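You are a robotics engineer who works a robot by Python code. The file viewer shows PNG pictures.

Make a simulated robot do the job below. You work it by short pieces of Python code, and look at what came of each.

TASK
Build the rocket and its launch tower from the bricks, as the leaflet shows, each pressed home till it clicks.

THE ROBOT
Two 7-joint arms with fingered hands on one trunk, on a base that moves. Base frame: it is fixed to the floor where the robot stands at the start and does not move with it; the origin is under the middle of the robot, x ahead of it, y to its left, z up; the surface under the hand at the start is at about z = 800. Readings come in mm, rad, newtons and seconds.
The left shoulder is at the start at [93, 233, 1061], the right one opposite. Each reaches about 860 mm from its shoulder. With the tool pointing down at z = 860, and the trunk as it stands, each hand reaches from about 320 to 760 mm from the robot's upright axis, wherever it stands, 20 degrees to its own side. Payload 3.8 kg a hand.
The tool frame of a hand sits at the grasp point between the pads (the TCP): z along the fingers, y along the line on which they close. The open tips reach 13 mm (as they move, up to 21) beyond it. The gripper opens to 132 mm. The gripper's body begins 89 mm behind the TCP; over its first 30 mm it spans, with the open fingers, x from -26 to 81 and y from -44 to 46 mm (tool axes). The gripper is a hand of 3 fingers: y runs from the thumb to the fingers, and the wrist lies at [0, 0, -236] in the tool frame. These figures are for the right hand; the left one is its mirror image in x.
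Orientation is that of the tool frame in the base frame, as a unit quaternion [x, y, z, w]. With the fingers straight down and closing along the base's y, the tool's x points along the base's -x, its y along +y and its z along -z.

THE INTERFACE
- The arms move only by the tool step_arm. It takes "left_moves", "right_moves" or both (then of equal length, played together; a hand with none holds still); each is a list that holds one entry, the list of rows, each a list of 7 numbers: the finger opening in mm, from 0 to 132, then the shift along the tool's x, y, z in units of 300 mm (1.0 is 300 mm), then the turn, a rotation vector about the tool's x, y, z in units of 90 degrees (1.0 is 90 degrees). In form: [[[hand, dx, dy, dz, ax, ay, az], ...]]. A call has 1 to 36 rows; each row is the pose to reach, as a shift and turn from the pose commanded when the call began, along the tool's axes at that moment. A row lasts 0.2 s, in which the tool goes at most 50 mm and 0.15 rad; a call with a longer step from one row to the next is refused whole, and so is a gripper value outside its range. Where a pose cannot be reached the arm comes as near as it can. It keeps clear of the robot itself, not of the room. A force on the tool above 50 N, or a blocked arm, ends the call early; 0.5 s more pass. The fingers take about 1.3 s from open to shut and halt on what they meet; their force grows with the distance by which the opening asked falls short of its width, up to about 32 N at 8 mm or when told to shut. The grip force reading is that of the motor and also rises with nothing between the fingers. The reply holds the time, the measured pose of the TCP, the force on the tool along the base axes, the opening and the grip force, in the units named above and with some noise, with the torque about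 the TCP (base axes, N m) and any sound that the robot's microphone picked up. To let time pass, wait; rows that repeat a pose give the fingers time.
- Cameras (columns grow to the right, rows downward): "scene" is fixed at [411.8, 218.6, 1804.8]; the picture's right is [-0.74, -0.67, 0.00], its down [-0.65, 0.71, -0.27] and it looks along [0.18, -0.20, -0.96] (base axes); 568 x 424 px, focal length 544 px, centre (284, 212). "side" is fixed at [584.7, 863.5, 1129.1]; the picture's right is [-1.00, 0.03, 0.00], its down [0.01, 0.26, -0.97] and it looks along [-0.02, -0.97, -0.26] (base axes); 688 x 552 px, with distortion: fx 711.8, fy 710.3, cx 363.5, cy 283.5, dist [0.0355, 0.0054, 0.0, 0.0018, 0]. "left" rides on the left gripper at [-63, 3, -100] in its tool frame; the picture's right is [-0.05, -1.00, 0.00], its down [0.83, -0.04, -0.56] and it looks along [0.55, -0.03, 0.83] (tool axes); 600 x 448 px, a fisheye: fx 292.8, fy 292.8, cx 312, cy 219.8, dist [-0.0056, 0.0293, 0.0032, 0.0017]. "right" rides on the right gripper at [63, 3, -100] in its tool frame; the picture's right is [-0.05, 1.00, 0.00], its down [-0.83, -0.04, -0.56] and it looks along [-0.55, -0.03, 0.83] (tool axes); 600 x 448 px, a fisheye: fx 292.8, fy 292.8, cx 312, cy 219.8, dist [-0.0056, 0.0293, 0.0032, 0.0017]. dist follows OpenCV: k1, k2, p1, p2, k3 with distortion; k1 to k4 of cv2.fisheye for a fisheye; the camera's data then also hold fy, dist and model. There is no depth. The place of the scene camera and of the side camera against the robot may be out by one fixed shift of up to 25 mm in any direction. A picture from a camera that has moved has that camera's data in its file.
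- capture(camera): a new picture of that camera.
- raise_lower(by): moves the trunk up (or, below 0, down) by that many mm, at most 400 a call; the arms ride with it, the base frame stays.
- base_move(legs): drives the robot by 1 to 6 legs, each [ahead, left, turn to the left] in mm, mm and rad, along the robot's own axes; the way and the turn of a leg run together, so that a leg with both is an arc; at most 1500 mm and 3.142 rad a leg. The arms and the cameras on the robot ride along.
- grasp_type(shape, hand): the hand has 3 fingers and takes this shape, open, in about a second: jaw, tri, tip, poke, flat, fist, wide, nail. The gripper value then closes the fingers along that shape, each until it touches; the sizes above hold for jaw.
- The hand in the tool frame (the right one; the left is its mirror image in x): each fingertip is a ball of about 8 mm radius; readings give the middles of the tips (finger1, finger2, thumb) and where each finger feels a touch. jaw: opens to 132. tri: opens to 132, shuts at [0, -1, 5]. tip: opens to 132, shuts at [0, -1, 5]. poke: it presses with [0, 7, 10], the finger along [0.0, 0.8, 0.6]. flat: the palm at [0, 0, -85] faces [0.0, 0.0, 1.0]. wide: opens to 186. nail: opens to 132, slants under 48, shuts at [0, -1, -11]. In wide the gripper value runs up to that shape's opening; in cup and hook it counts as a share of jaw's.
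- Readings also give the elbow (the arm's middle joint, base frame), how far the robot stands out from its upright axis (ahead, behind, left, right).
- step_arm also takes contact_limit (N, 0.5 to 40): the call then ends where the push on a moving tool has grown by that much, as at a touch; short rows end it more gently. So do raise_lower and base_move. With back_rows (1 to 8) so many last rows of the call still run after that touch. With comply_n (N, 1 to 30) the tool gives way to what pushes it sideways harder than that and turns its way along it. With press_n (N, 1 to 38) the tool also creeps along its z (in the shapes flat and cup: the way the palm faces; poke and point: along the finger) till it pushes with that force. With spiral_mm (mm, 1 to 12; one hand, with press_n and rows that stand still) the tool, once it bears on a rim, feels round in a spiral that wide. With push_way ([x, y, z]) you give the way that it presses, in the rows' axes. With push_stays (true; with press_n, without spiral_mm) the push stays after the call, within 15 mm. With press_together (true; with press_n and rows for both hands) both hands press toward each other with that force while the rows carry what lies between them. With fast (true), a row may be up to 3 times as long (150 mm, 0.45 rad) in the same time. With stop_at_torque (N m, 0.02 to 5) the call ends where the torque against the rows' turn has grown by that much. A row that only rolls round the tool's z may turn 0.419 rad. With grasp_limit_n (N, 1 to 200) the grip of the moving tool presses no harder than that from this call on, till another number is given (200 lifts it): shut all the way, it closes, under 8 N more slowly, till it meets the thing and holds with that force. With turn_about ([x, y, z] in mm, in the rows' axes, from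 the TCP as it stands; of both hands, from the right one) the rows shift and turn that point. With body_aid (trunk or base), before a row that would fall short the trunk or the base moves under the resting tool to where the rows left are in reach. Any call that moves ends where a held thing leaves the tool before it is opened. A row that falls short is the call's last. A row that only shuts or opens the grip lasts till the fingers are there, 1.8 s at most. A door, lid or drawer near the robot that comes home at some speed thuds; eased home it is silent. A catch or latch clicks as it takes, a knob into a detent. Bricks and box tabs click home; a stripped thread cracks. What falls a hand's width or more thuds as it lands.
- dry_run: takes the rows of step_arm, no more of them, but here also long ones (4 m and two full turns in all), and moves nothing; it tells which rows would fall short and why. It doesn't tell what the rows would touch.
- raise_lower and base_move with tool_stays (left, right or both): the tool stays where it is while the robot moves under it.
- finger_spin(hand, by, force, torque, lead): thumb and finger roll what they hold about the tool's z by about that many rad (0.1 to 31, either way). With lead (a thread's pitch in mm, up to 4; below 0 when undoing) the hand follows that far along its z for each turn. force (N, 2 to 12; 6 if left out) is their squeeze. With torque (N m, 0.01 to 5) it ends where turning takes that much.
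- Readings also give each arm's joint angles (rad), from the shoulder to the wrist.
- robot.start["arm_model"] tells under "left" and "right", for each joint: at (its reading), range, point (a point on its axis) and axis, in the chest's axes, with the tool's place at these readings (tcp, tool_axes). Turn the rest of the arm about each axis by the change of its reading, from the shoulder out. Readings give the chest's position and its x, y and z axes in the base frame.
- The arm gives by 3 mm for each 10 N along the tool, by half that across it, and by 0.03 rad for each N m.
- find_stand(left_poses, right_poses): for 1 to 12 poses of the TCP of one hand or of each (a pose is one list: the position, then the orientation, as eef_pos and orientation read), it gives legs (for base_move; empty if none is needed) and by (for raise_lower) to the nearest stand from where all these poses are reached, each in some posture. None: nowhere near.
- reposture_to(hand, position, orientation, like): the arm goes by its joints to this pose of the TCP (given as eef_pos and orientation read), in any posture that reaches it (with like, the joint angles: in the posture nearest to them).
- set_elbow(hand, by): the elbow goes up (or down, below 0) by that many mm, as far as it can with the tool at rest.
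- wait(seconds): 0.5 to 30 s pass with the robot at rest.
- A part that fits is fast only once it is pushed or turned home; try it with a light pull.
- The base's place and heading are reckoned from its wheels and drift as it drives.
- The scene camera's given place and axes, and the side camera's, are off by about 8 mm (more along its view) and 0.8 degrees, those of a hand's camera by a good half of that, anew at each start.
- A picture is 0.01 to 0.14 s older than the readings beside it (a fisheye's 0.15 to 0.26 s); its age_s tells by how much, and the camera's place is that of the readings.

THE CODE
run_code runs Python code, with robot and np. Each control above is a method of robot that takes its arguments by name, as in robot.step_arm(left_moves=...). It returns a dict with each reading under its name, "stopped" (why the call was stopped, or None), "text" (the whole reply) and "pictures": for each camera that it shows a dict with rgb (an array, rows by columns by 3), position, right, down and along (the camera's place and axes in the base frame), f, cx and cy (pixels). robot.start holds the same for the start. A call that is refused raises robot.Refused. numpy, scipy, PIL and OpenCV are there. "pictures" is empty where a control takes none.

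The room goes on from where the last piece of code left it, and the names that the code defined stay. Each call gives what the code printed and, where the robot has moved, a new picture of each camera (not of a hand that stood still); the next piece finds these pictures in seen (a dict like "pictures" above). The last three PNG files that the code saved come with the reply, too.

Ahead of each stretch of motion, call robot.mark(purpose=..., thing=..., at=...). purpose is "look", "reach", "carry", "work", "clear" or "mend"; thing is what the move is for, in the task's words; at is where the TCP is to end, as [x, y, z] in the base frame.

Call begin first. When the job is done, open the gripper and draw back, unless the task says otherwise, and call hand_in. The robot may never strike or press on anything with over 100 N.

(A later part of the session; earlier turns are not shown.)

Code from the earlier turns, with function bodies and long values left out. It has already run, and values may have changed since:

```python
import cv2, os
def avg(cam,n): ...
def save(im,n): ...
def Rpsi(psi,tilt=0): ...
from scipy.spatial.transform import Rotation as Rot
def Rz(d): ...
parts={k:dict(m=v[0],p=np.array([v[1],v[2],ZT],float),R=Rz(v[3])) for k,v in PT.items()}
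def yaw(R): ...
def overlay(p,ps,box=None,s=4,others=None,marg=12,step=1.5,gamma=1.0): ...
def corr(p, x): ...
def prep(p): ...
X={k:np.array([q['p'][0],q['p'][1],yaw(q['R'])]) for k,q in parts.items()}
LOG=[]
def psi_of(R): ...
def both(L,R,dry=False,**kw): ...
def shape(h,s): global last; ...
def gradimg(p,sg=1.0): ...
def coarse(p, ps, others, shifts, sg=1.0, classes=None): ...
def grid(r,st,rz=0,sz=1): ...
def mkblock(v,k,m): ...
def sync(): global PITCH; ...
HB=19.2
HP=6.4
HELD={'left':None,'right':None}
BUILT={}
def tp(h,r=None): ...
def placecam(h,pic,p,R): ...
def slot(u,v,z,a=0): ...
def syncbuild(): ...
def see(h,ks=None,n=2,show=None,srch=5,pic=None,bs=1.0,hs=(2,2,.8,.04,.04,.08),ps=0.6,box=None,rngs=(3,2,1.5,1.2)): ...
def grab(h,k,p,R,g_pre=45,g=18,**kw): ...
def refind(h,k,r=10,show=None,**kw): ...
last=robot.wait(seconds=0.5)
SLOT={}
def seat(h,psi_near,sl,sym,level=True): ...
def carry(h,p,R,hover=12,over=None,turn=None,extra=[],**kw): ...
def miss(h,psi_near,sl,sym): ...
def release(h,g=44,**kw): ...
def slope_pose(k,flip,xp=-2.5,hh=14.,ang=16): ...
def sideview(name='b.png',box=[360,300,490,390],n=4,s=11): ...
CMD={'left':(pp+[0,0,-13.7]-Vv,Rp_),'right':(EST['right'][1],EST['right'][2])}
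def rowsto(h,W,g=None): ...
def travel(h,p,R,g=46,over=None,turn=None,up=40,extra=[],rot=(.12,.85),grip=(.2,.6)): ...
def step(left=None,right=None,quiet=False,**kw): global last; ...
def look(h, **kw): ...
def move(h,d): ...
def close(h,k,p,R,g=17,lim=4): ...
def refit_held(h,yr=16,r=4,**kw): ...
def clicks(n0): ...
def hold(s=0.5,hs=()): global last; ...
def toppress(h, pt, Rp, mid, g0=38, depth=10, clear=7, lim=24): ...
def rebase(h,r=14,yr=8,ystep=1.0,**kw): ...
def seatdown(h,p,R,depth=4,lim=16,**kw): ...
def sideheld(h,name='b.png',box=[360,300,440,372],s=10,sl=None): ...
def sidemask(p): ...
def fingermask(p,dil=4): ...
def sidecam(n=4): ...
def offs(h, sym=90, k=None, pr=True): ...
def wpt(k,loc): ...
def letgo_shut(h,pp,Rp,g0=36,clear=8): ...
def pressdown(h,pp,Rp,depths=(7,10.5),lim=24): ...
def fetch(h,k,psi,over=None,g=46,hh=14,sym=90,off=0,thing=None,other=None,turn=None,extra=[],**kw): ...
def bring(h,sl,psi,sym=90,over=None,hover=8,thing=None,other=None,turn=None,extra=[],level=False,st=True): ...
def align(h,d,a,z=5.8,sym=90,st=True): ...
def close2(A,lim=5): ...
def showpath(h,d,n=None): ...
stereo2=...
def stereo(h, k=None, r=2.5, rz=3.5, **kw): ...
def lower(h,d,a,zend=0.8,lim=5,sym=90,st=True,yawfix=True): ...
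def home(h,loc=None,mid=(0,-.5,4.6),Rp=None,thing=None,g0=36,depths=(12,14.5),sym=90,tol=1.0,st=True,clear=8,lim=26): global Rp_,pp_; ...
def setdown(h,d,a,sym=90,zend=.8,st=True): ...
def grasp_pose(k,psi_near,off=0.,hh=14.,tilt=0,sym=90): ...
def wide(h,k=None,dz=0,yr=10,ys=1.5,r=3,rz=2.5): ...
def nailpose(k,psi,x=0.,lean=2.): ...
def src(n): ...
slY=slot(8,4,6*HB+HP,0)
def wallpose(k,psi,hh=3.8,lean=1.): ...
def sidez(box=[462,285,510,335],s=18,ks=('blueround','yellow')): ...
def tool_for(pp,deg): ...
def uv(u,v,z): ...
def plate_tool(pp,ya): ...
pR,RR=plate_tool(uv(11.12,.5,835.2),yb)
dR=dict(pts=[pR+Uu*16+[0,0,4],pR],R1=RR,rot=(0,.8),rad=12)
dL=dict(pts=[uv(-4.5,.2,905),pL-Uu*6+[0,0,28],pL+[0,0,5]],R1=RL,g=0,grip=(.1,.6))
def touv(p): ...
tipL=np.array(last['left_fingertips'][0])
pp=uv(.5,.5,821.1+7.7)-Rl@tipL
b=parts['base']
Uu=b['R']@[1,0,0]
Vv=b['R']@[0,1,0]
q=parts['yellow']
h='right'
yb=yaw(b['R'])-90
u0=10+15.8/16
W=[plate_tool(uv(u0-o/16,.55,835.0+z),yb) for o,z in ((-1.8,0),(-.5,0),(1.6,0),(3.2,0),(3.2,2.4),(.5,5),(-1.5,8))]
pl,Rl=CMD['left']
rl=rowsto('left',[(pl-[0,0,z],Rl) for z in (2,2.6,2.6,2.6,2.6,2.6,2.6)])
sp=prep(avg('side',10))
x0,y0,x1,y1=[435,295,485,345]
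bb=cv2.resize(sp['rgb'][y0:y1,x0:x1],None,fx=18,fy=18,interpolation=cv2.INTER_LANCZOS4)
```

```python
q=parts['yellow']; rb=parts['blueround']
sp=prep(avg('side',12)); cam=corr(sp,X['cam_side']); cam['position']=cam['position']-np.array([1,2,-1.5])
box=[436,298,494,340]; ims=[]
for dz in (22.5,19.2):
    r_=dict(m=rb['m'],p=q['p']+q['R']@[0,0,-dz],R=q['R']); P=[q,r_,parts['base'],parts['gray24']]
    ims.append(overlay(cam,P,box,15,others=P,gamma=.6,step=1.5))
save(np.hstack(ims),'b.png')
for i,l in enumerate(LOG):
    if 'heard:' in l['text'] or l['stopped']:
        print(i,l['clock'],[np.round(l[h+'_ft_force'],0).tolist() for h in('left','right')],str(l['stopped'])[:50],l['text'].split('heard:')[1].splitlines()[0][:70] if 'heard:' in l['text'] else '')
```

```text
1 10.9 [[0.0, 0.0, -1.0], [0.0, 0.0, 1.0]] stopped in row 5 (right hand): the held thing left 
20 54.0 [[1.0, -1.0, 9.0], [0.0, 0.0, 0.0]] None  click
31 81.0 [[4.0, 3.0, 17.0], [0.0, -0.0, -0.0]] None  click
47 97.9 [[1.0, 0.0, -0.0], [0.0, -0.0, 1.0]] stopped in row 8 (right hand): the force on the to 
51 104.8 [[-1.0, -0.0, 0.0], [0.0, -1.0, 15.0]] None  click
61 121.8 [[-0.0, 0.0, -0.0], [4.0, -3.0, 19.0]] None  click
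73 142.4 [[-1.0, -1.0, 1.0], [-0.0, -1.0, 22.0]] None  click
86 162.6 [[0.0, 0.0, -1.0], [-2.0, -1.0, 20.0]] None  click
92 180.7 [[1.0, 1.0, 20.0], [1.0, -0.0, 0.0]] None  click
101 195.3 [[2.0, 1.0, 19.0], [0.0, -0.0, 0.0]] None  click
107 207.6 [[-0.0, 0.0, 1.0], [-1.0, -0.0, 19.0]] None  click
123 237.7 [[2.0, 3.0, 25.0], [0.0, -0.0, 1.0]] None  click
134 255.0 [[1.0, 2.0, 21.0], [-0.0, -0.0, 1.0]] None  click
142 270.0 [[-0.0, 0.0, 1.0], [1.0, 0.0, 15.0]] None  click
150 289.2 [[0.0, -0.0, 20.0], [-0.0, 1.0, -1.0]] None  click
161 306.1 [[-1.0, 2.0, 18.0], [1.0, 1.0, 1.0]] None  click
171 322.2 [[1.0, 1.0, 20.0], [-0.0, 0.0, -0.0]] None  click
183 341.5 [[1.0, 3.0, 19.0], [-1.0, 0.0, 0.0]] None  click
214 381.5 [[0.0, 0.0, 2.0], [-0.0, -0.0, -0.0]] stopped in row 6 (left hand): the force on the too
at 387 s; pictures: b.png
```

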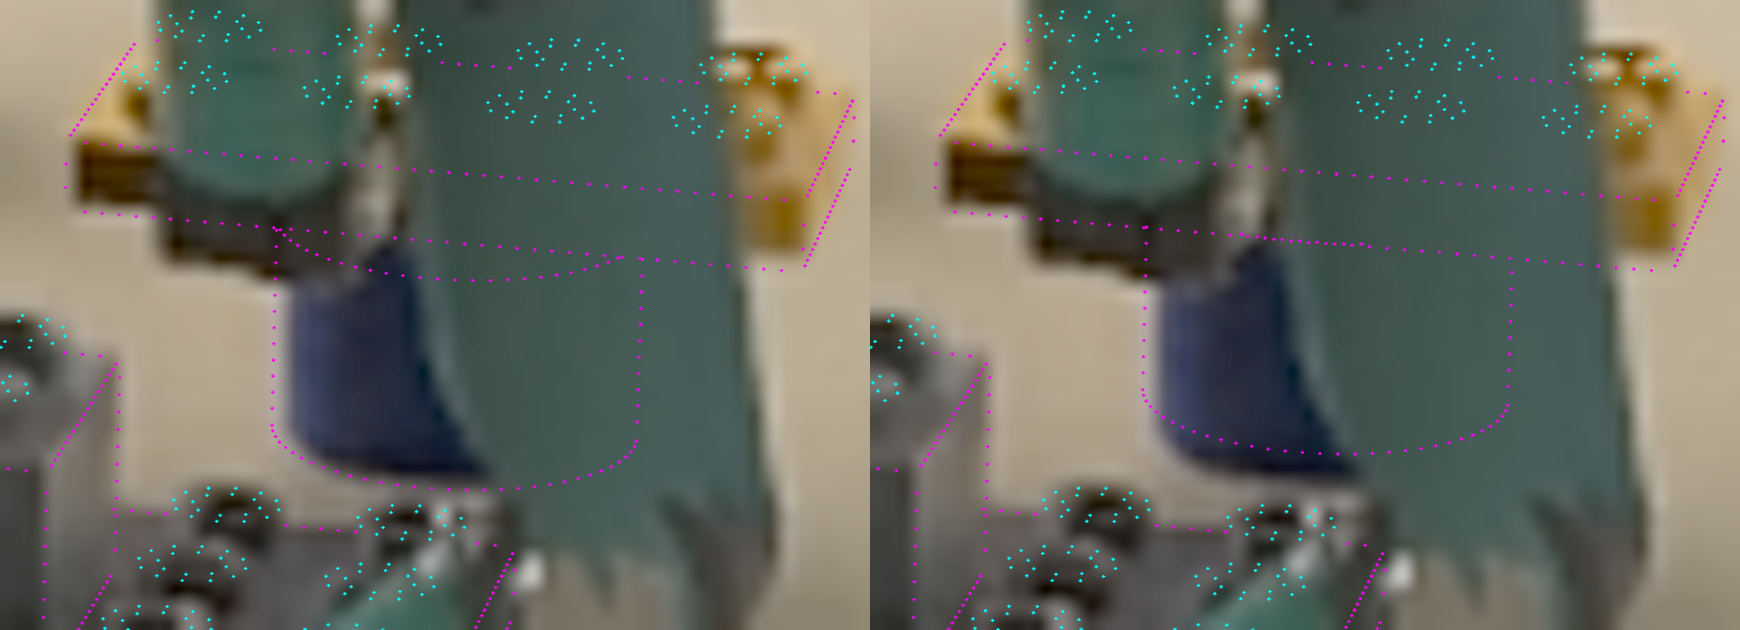

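```python
h='right'; k,ph,Rh=HELD[h]; yb=yaw(b['R'])-90
W=[plate_tool(uv(u0-o/16,.55,834.7+z),yb) for o,z in ((-2,4),(-1.5,0),(1,0),(4,0))]
rl=[[0.,0,0,d/300,0,0,0] for d in (.6,1.2,1.2,1.2)]
robot.mark(purpose='mend',thing='blue round brick',at=[float(v) for v in W[-1][0]])
step(left=rl,right=rowsto(h,W),grasp_limit_n=12)
hold(.5); print(last['left_mean force'],last['right_mean force'],last['right_moment'],last['right_finger_gap'],last['right_grasp_force'],last.get('right_touch'))
print('push along U',np.round(np.array(last['right_mean force'])@Uu,2))
see('right',show='a.png')
def sideround(name='b.png'):
    q=parts['yellow']; sp=prep(avg('side',10)); cam=corr(sp,X['cam_side']); cam['position']=cam['position']-np.array([1,2,-1.5])
    r_=dict(m=parts['blueround']['m'],p=q['p']+q['R']@[0,0,-22.5],R=q['R']); P=[q,r_,parts['base'],parts['gray24']]
    save(overlay(cam,P,[436,298,494,342],20,others=P,gamma=.6,step=1.5),name)
sideround()
q=parts['yellow']; print('round bottom',touv(q['p']+q['R']@[0,0,-22.5]),'plate',touv(q['p']),np.round(np.degrees((b['R'].T@q['R'])[:2,2]),1))
```

```text
left p=[484.9 143.7 831.3] psi=-108.8 z=[ 0.007 -0.01 ] F=[2.3, -0.2, 8.1] M=[-0.14, -0.03, 0.04] gap=0.1 grip=11.9 tips=[[-12.3, 1.5, 2.1], [12.3, 1.1, 4.1], [0.9, -3.2, 3.0]] q=[1.997, 1.101, -1.342, 2.302, -1.506, 1.468, -1.494]
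right p=[429.3 -23.1 826.4] psi=-17.7 z=[0.017 0.018] F=[-0.2, -1.0, 0.3] M=[0.04, -0.03, -0.04] gap=27.2 grip=11.7 tips=[[11.9, 22.9, -11.7], [-12.0, 22.2, -11.4], [0.2, -22.1, -11.7]] q=[1.836, 0.942, -1.15, 2.244, 1.56, -1.621, 0.113]
clock: 387.9
right_touch: [[12.0, 16.0, -11.4], [-10.8, 16.6, -11.5], [0.5, -16.3, -11.8]]
left joints allow a turn about the tool's z of: [1.396, -4.538]
right joints allow a turn about the tool's z of: [2.793, -2.967]
[2.0, -0.34, 8.79] [0.31, -0.13, -0.1] [-0.01, 0.02, 0.03] 27.2 11.9 [[11.4, 15.8, -10.9], [-10.7, 15.7, -11.3], [0.1, -15.6, -11.9]]
push along U 0.02
see right: tool [429.4 -22.8 827.2] psi -17.70 lean [0.0185 0.0206] vs reading [ 0.1 -0.6 -0. ] res 0.35
  base [ 512.08   46.73 -108.88] moved [-0.06  0.62 -0.  ]
  held yellow at [-0.31  0.62 -7.92] change [ 0.42  0.14 -0.25] [-0.48  1.1  -0.39] sd [0.27 0.22 0.27] [0.62 0.37 0.18] up-in-world [ 0.017 -0.012]
round bottom [1.0750e+01 5.0000e-01 8.1267e+02] plate [1.0760e+01 5.3000e-01 8.3516e+02] [0.3 1.2]
at 388 s; pictures: scene, right, side, a.png, b.png
```

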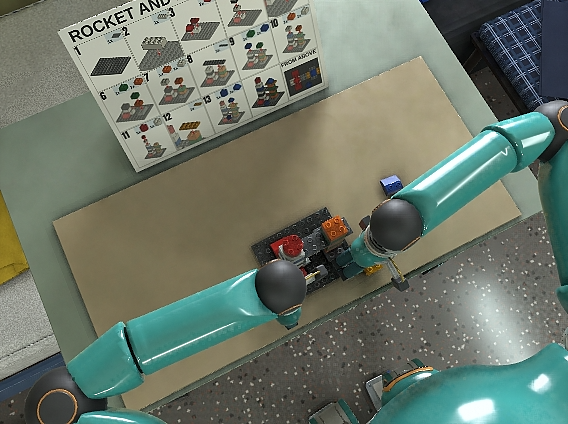

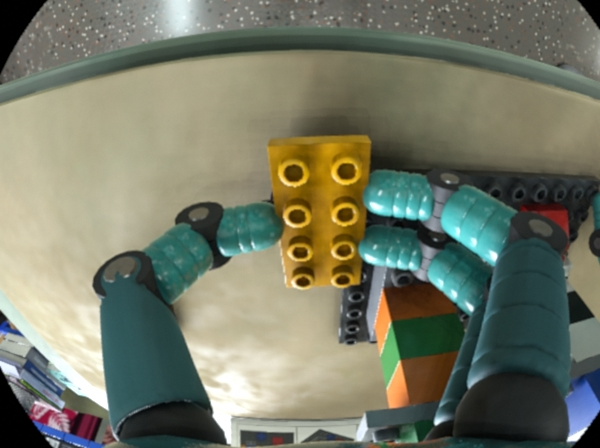

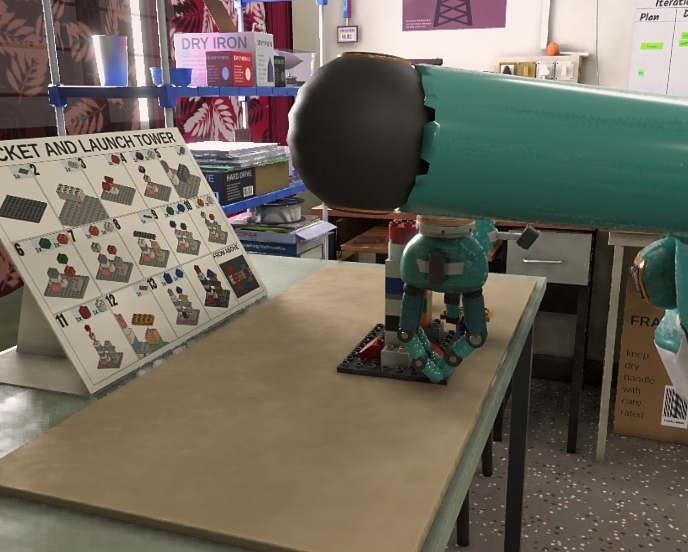

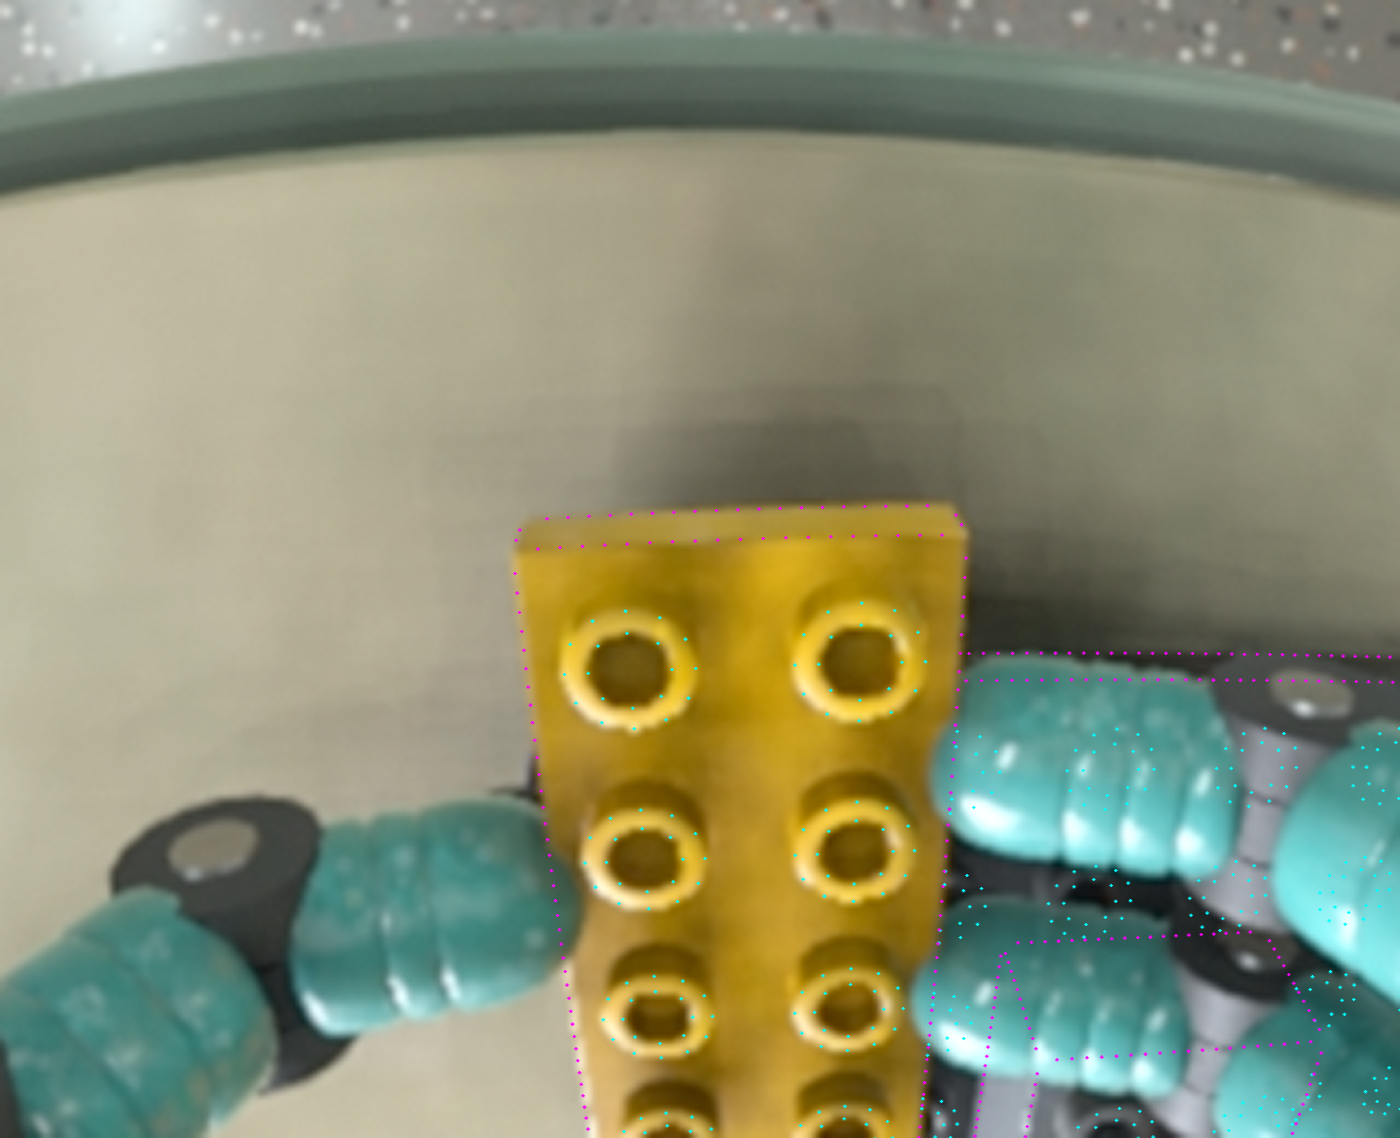

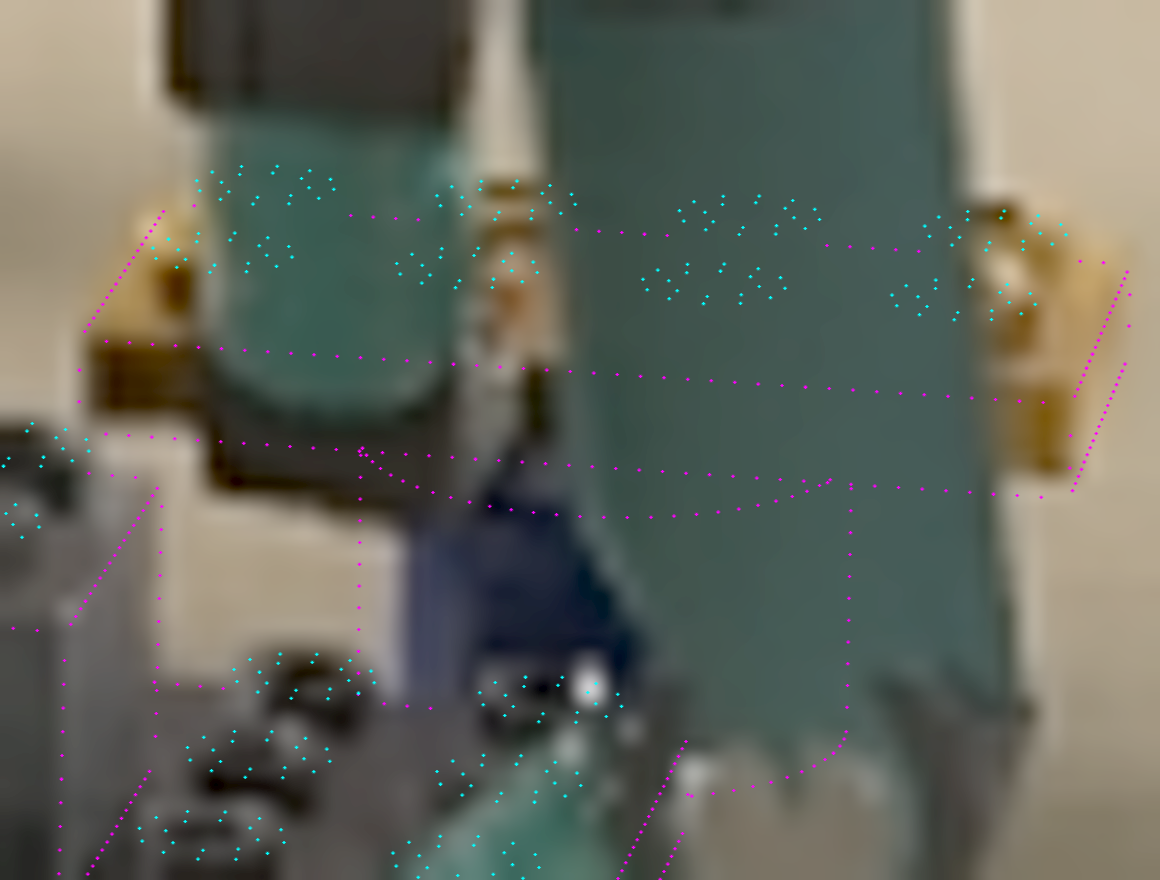

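```python
pc,Rc=CMD['right']; pl,Rl=CMD['left']
dR=dict(pts=[pc+[0,0,14],pc+Uu*18+[0,0,45]],R1=Rc,rad=10)
dL=dict(pts=[pl-Uu*5+[0,0,28],uv(-4.5,.3,905),np.array([640.,270,1030])],R1=Rpsi(-109),g=60,grip=(.5,.95))
robot.mark(purpose='carry',thing='yellow plate',at=[float(v) for v in wpt('orangeA',[0,0,HB-4])])
both(dL,dR,grasp_limit_n=6); hold(.5)
print(last['right_finger_gap'],last['right_grasp_force'],last.get('right_touch'))
rb=parts['blueround']; rb['p']=uv(11.0,.4,810.5); rb['R']=Rz(yaw(b['R']))
look('right',show='a.png')
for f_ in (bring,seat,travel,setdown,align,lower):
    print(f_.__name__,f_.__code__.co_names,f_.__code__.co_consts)
```

```text
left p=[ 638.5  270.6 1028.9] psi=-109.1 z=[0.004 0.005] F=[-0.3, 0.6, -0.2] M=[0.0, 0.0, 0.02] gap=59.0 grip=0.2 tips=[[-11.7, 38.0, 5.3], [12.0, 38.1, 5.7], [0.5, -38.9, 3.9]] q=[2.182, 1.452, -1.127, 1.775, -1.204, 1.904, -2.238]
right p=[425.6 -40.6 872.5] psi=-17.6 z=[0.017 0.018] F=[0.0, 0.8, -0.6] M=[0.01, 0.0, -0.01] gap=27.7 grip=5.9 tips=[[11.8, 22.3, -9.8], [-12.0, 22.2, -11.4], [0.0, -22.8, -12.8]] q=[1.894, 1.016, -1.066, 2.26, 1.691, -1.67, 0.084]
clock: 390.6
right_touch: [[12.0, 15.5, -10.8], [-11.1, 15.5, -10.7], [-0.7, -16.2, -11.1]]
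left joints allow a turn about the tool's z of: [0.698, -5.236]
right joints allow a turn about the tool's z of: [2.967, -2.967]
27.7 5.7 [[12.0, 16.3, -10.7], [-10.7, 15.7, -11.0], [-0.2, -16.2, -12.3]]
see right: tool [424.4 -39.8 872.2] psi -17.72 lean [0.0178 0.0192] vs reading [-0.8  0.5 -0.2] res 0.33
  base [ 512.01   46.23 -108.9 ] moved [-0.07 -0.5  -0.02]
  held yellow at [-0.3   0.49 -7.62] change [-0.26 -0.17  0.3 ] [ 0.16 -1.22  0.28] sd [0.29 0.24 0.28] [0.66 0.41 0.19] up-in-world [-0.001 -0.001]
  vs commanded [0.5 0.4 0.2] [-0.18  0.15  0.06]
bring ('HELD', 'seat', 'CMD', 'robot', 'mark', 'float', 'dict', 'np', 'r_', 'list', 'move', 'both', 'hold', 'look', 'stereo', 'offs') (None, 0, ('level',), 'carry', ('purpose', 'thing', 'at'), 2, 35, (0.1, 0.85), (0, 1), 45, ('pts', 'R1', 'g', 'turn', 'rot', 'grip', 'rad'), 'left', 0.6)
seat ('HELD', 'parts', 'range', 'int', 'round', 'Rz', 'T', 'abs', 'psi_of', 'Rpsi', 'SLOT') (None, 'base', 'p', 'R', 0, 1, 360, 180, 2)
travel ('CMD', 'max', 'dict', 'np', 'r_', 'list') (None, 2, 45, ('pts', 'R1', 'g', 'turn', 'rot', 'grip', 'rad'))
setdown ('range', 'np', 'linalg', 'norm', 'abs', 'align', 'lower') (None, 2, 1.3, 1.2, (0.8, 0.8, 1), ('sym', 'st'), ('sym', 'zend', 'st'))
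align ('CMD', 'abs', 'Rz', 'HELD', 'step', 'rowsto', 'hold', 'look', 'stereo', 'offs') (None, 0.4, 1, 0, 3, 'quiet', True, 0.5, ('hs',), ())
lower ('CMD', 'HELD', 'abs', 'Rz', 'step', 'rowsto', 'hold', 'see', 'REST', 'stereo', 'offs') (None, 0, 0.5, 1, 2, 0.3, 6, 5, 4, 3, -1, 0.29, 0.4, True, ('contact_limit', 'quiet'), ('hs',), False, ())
at 391 s; pictures: scene, right, left, side, a.png
```

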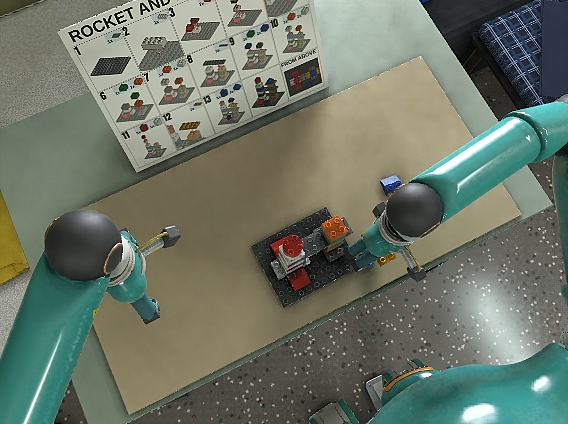

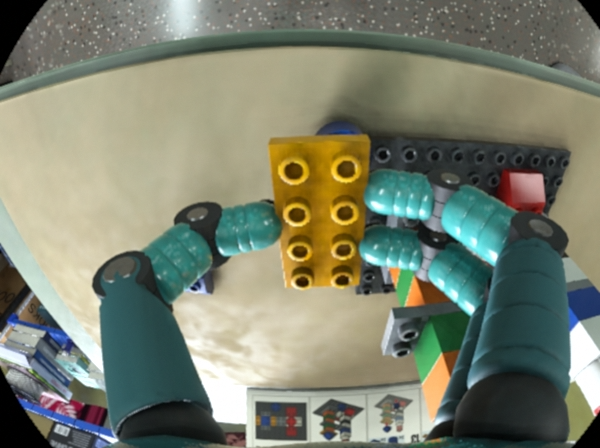

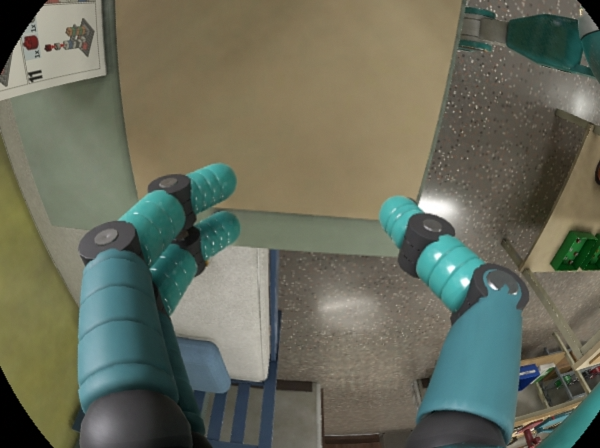

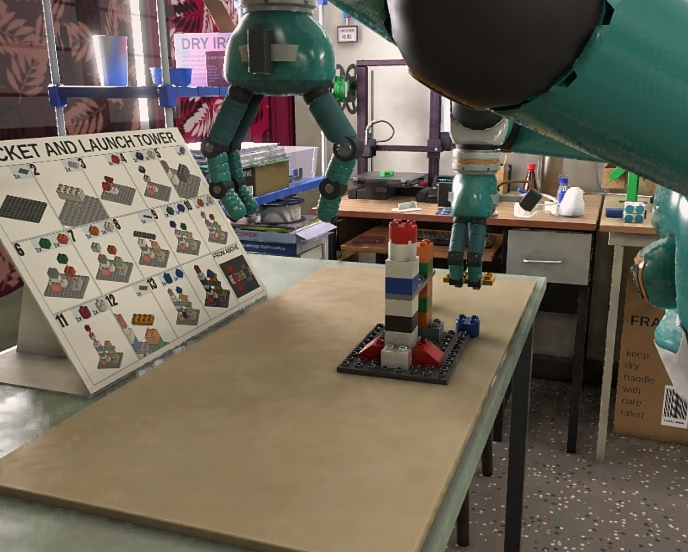

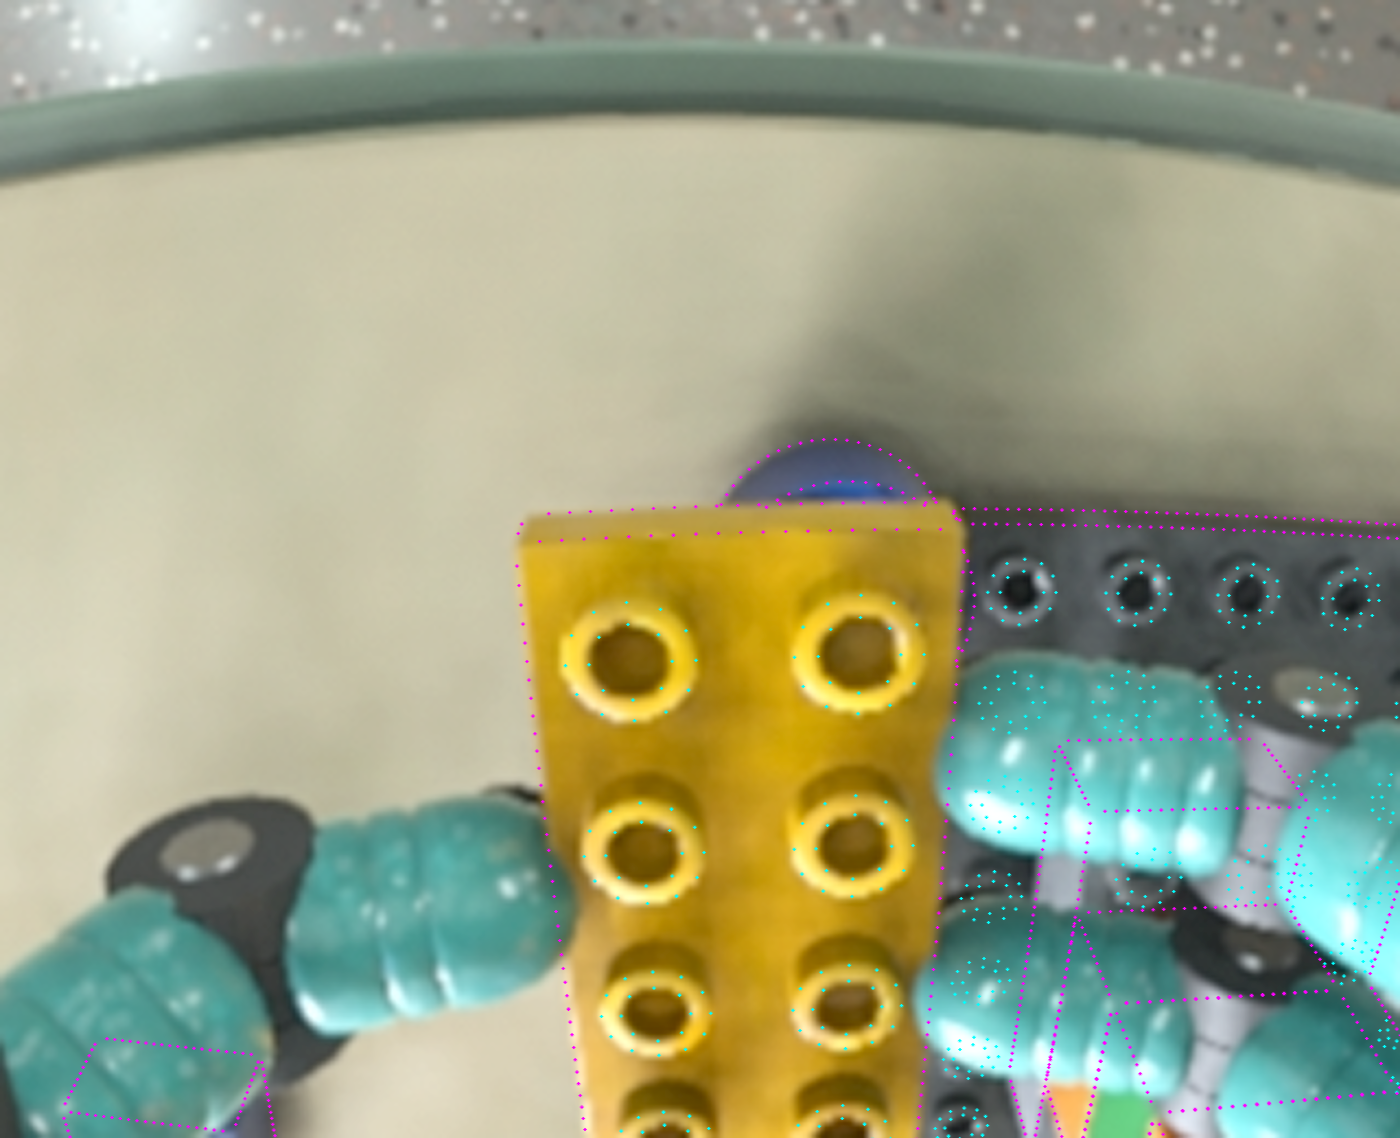

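```python
h='right'
p,R=seat(h,71,slY,180,level=False); print(np.round(p,1),psi_of(R))
hv=p+[0,0,8]
d_=dict(pts=[uv(12,.8,935),uv(10.3,3.0,962),hv+[0,0,14],hv],R1=R,rot=(0,.78),rad=30)
showpath(h,d_)
robot.mark(purpose='carry',thing='yellow plate',at=[float(v) for v in p+[0,0,3.3]])
move(h,d_); hold(.6); print(last['right_finger_gap'],last['right_grasp_force'],last.get('right_touch'))
look(h); stereo2(h); d,a=offs(h,180)
```

```text
[4.968e+02 7.000e-01 9.309e+02] 72.07856343706436
[424.6 -40.  876.2] 12 -15
[425.  -40.5 885.3] 12 -8
[425.5 -41.1 896.5] 12 0
[426.1 -41.7 907.6] 12 8
[427.8 -41.8 918.7] 12 16
[431.4 -41.2 929.2] 12 24
[437.3 -39.6 938.6] 12 32
[445.  -37.1 946.2] 12 41
[454.1 -33.8 951.9] 12 49
[463.4 -29.4 956.1] 12 57
[472.5 -23.5 958.4] 12 65
[481.  -16.2 958. ] 12 72
[488.3  -8.4 955.1] 12 72
[494.7  -1.5 949.3] 12 72
[4.968e+02 7.000e-01 9.419e+02] 12 72
[4.968e+02 7.000e-01 9.389e+02] 12 72
right p=[496.2   1.2 937.9] psi=72.0 z=[-0.016  0.018] F=[0.9, -0.2, -0.1] M=[0.0, -0.03, 0.0] gap=27.4 grip=6.0 tips=[[11.8, 22.3, -9.8], [-12.0, 22.2, -11.4], [0.0, -22.8, -12.8]] q=[2.112, 0.829, -1.112, 1.871, 1.806, -1.742, -1.606]
clock: 394.6
right_touch: [[12.0, 15.9, -11.1], [-10.9, 15.8, -10.7], [0.8, -15.1, -11.6]]
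right joints allow a turn about the tool's z of: [5.061, -1.396]
27.3 6.2 [[12.1, 16.0, -10.8], [-11.1, 16.0, -10.8], [0.4, -16.2, -11.7]]
see right: tool [496.6   2.4 938.1] psi 71.85 lean [-0.0167  0.0216] vs reading [0.6 0.6 0. ] res 0.35
  base [ 511.78   46.2  -108.85] moved [-0.23 -0.02  0.06]
  shifted {'blueround': [-0.1, -0.2, 1.6]}
  held yellow at [ 0.    0.59 -7.4 ] change [ 0.87 -0.14  0.18] [ 1.06  2.62 -0.45] sd [0.26 0.25 0.28] [0.69 0.36 0.2 ] up-in-world [-0.005  0.044]
  vs commanded [-0.2  1.7 -0.8] [ 0.28 -0.06 -0.24]
  stereo: in hand [ 0.18  0.53 -7.68] points [241, 133] sd [0.07 0.11 0.15] [0.3 0.6 0.2]
yellow: off u -1.08 v -0.60 z 7.25 yaw 0.04 tilt [-2.4 -1.1]
at 395 s; pictures: scene, right, side, a.png
```

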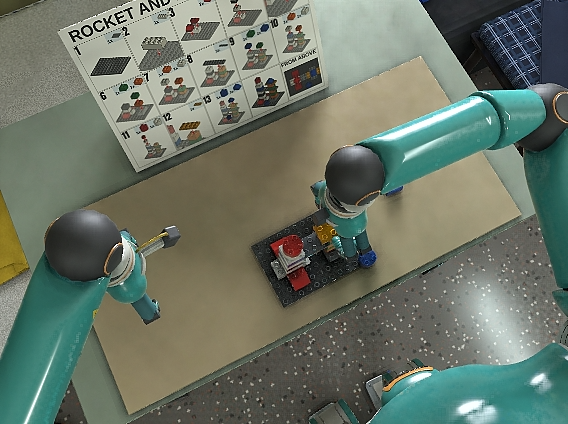

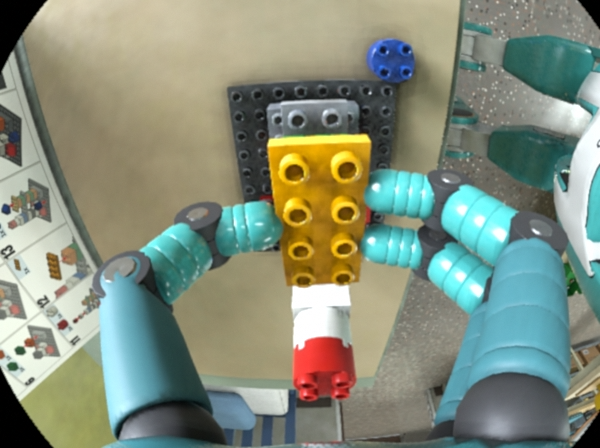

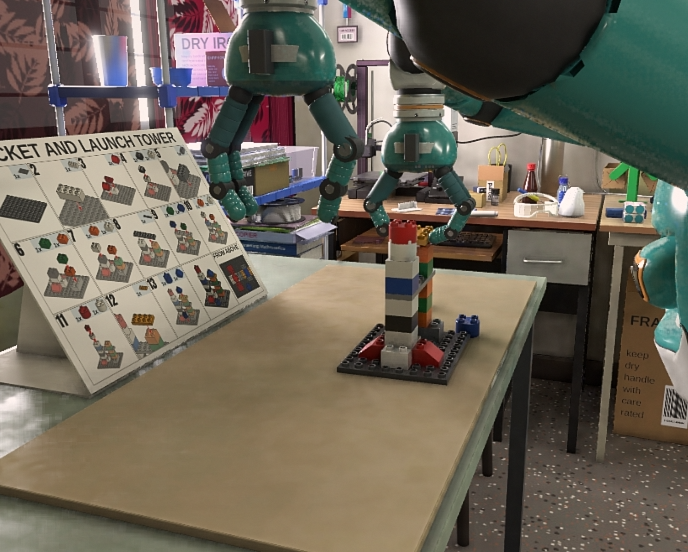

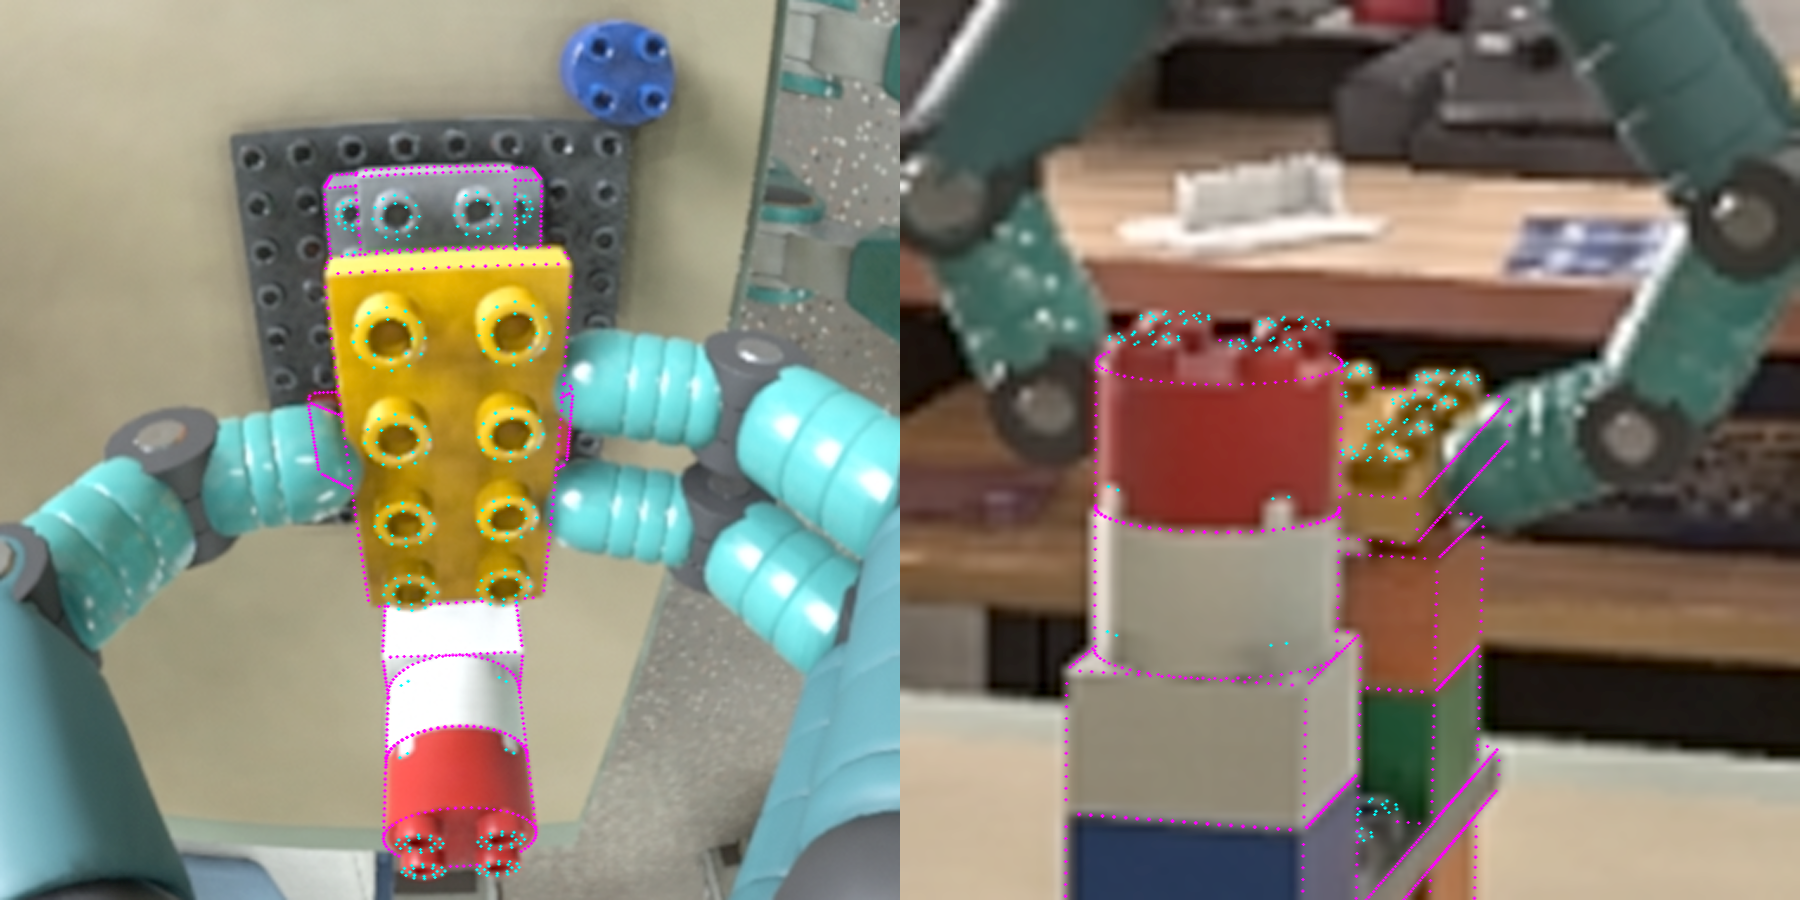

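```python
h='right'
p,R=seat(h,71,slY,180,level=False); print(np.round(p-CMD[h][0],2))
step(right=rowsto(h,[(p+[0,0,z],R) for z in (6.3,5.5,4.5,3.4,2.4,1.6)]),contact_limit=5); hold(.5)
print(last['right_mean force'],last['right_finger_gap'],last.get('right_touch'))
see(h); stereo2(h); d,a=offs(h,180)
```

```text
[ 0.18 -0.87 -7.23]
right p=[ 4.967e+02 -7.000e-01  9.330e+02] psi=72.0 z=[-0.015  0.061] F=[0.5, 0.2, 1.8] M=[-0.02, -0.01, -0.02] gap=27.5 grip=6.4 tips=[[11.8, 22.3, -9.8], [-12.1, 21.6, -9.9], [-0.4, -21.9, -12.3]] q=[2.119, 0.864, -1.119, 1.883, 1.831, -1.698, -1.625]
clock: 396.6
right_touch: [[11.6, 15.7, -11.0], [-11.3, 15.9, -10.9], [-0.5, -15.9, -12.1]]
right joints allow a turn about the tool's z of: [5.061, -1.396]
[0.57, -0.3, 1.93] 27.5 [[12.4, 15.8, -10.3], [-11.3, 15.9, -10.7], [-0.1, -16.1, -12.4]]
see right: tool [4.963e+02 9.000e-01 9.336e+02] psi 71.89 lean [-0.019   0.0615] vs reading [0.5 1.1 0.4] res 0.33
  base [ 511.71   45.75 -108.91] moved [-0.07 -0.45 -0.06]
  held yellow at [-0.1   0.65 -7.9 ] change [-0.34  0.07 -0.23] [ 0.18 -0.22 -0.04] sd [0.26 0.25 0.27] [0.7  0.36 0.2 ] up-in-world [-0.007  0.003]
  stereo: in hand [ 0.06  0.7  -8.17] points [237, 136] sd [0.08 0.12 0.15] [0.3 0.6 0.2]
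yellow: off u 0.15 v -0.42 z 3.29 yaw 0.15 tilt [-0.1 -0.1]
at 397 s; pictures: scene, right, side, a.png
```

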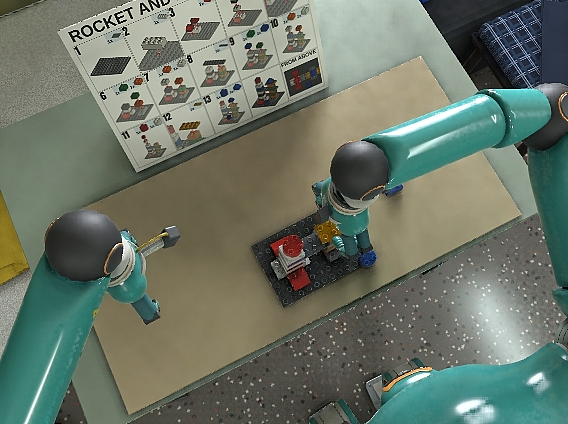

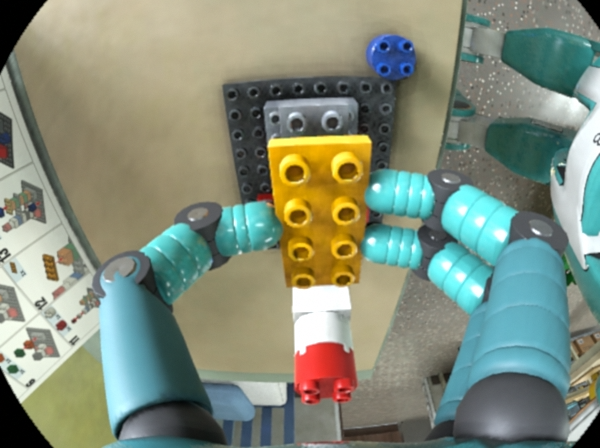

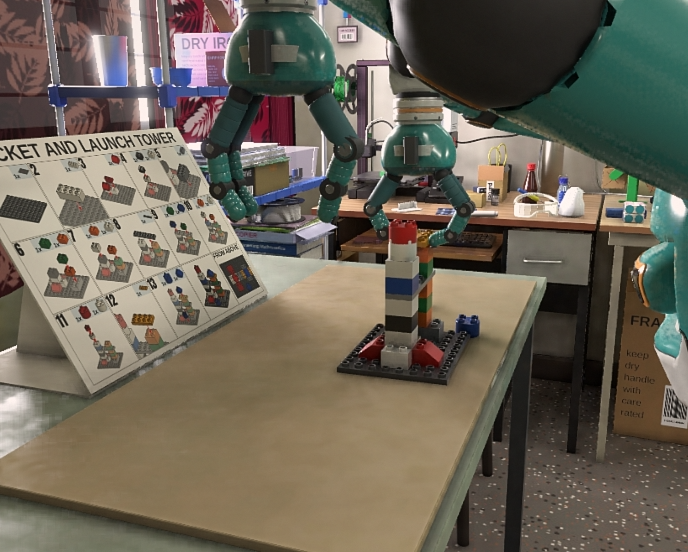

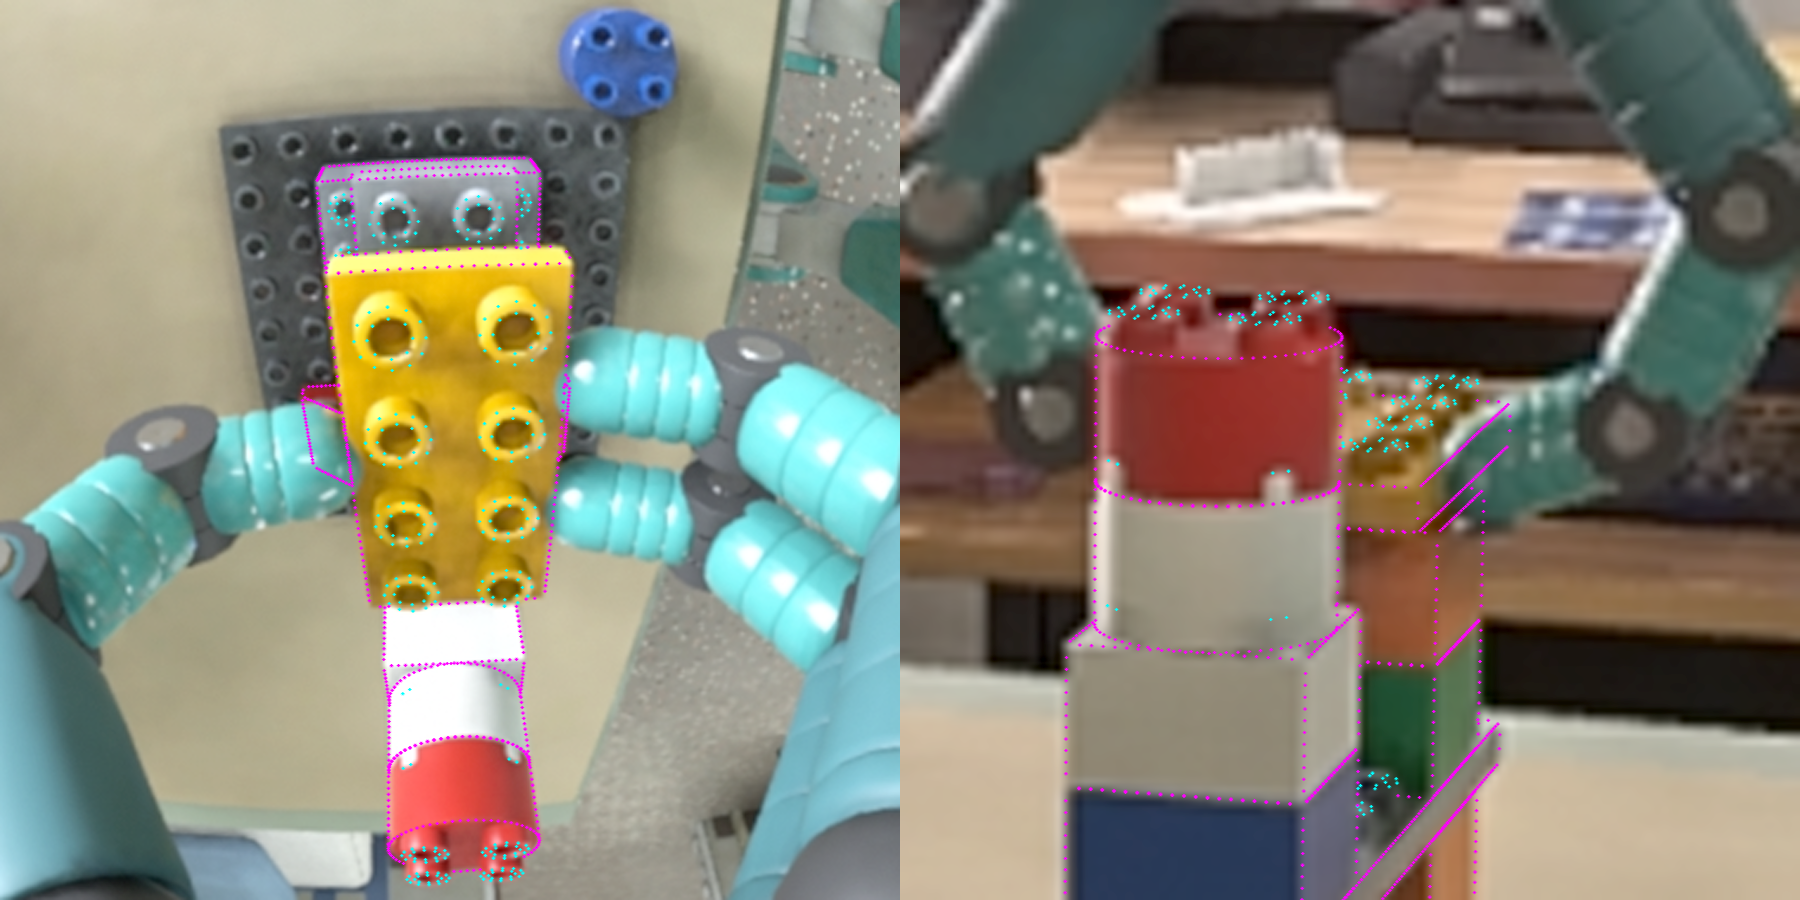

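```python
h='right'; n0=len(LOG); pc,Rc=CMD[h]; pa=tp(h)[0]
BUILT['yellow']=SLOT[h]; HELD[h]=None; syncbuild()
Rp=Rpsi(yaw(parts['base']['R'])+180); pp=wpt('yellow',[0,0,HP+4.2])+[0,0,8]-Rp@[0,-.5,4.6]; print(np.round(pp,1))
robot.mark(purpose='work',thing='yellow plate',at=[float(v) for v in pp])
Rm=Rc@Rot.from_rotvec(.5*Rot.from_matrix(Rc.T@Rp).as_rotvec()).as_matrix()
rows=rowsto(h,[(pc+[0,0,1],Rc)],g=43)+rowsto(h,[(pc+[0,0,9],Rc),(np.r_[pc[:2],pp[2]-4],Rm),(pp+[0,0,11],Rp)],g=43)
step(right=rows,quiet=True,grasp_limit_n=5)
shape(h,'jaw'); 
rows=[]
for g in (110,88,66,44,24,0): rows+=rowsto(h,[(pp+[0,0,11 if g>30 else 9],Rp)],g=g)
step(right=rows)
look(h,show='a.png')
print(last['right_fingertips']); q=parts['yellow']
```

```text
[4.958e+02 7.000e-01 9.617e+02]
right p=[ 4.960e+02 -1.000e-01  9.735e+02] psi=71.4 z=[ 0.001 -0.002] F=[0.4, -0.2, 0.4] M=[-0.05, 0.02, -0.01] gap=131.6 grip=0.0 tips=[[11.8, 72.8, 5.5], [-12.3, 74.0, 5.6], [0.6, -74.4, 3.1]] q=[2.244, 0.852, -1.141, 1.836, 1.892, -1.763, -1.609]
clock: 399.3
right p=[ 4.952e+02 -5.000e-01  9.712e+02] psi=71.4 z=[ 0.001 -0.002] F=[0.5, -0.4, -0.2] M=[-0.03, -0.04, -0.02] gap=0.0 grip=4.8 tips=[[12.1, 3.7, 5.1], [-12.0, 5.3, 5.5], [-0.3, -4.3, 2.8]] q=[2.239, 0.852, -1.141, 1.843, 1.888, -1.759, -1.606]
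clock: 405.8
right joints allow a turn about the tool's z of: [4.887, -1.396]
see right: tool [4.952e+02 1.000e-01 9.717e+02] psi 71.46 lean [ 0.0002 -0.001 ] vs reading [-0.1  0.7  0.7] res 0.38
  base [ 511.79   45.71 -108.86] moved [ 0.08 -0.04  0.05]
  vs commanded [-0.6 -0.6  1. ] [-0.05 -0.01  0.37]
[[12.1, 3.7, 5.1], [-12.0, 5.3, 5.5], [-0.3, -4.3, 2.8]]
at 406 s; pictures: scene, right, side, a.png
```

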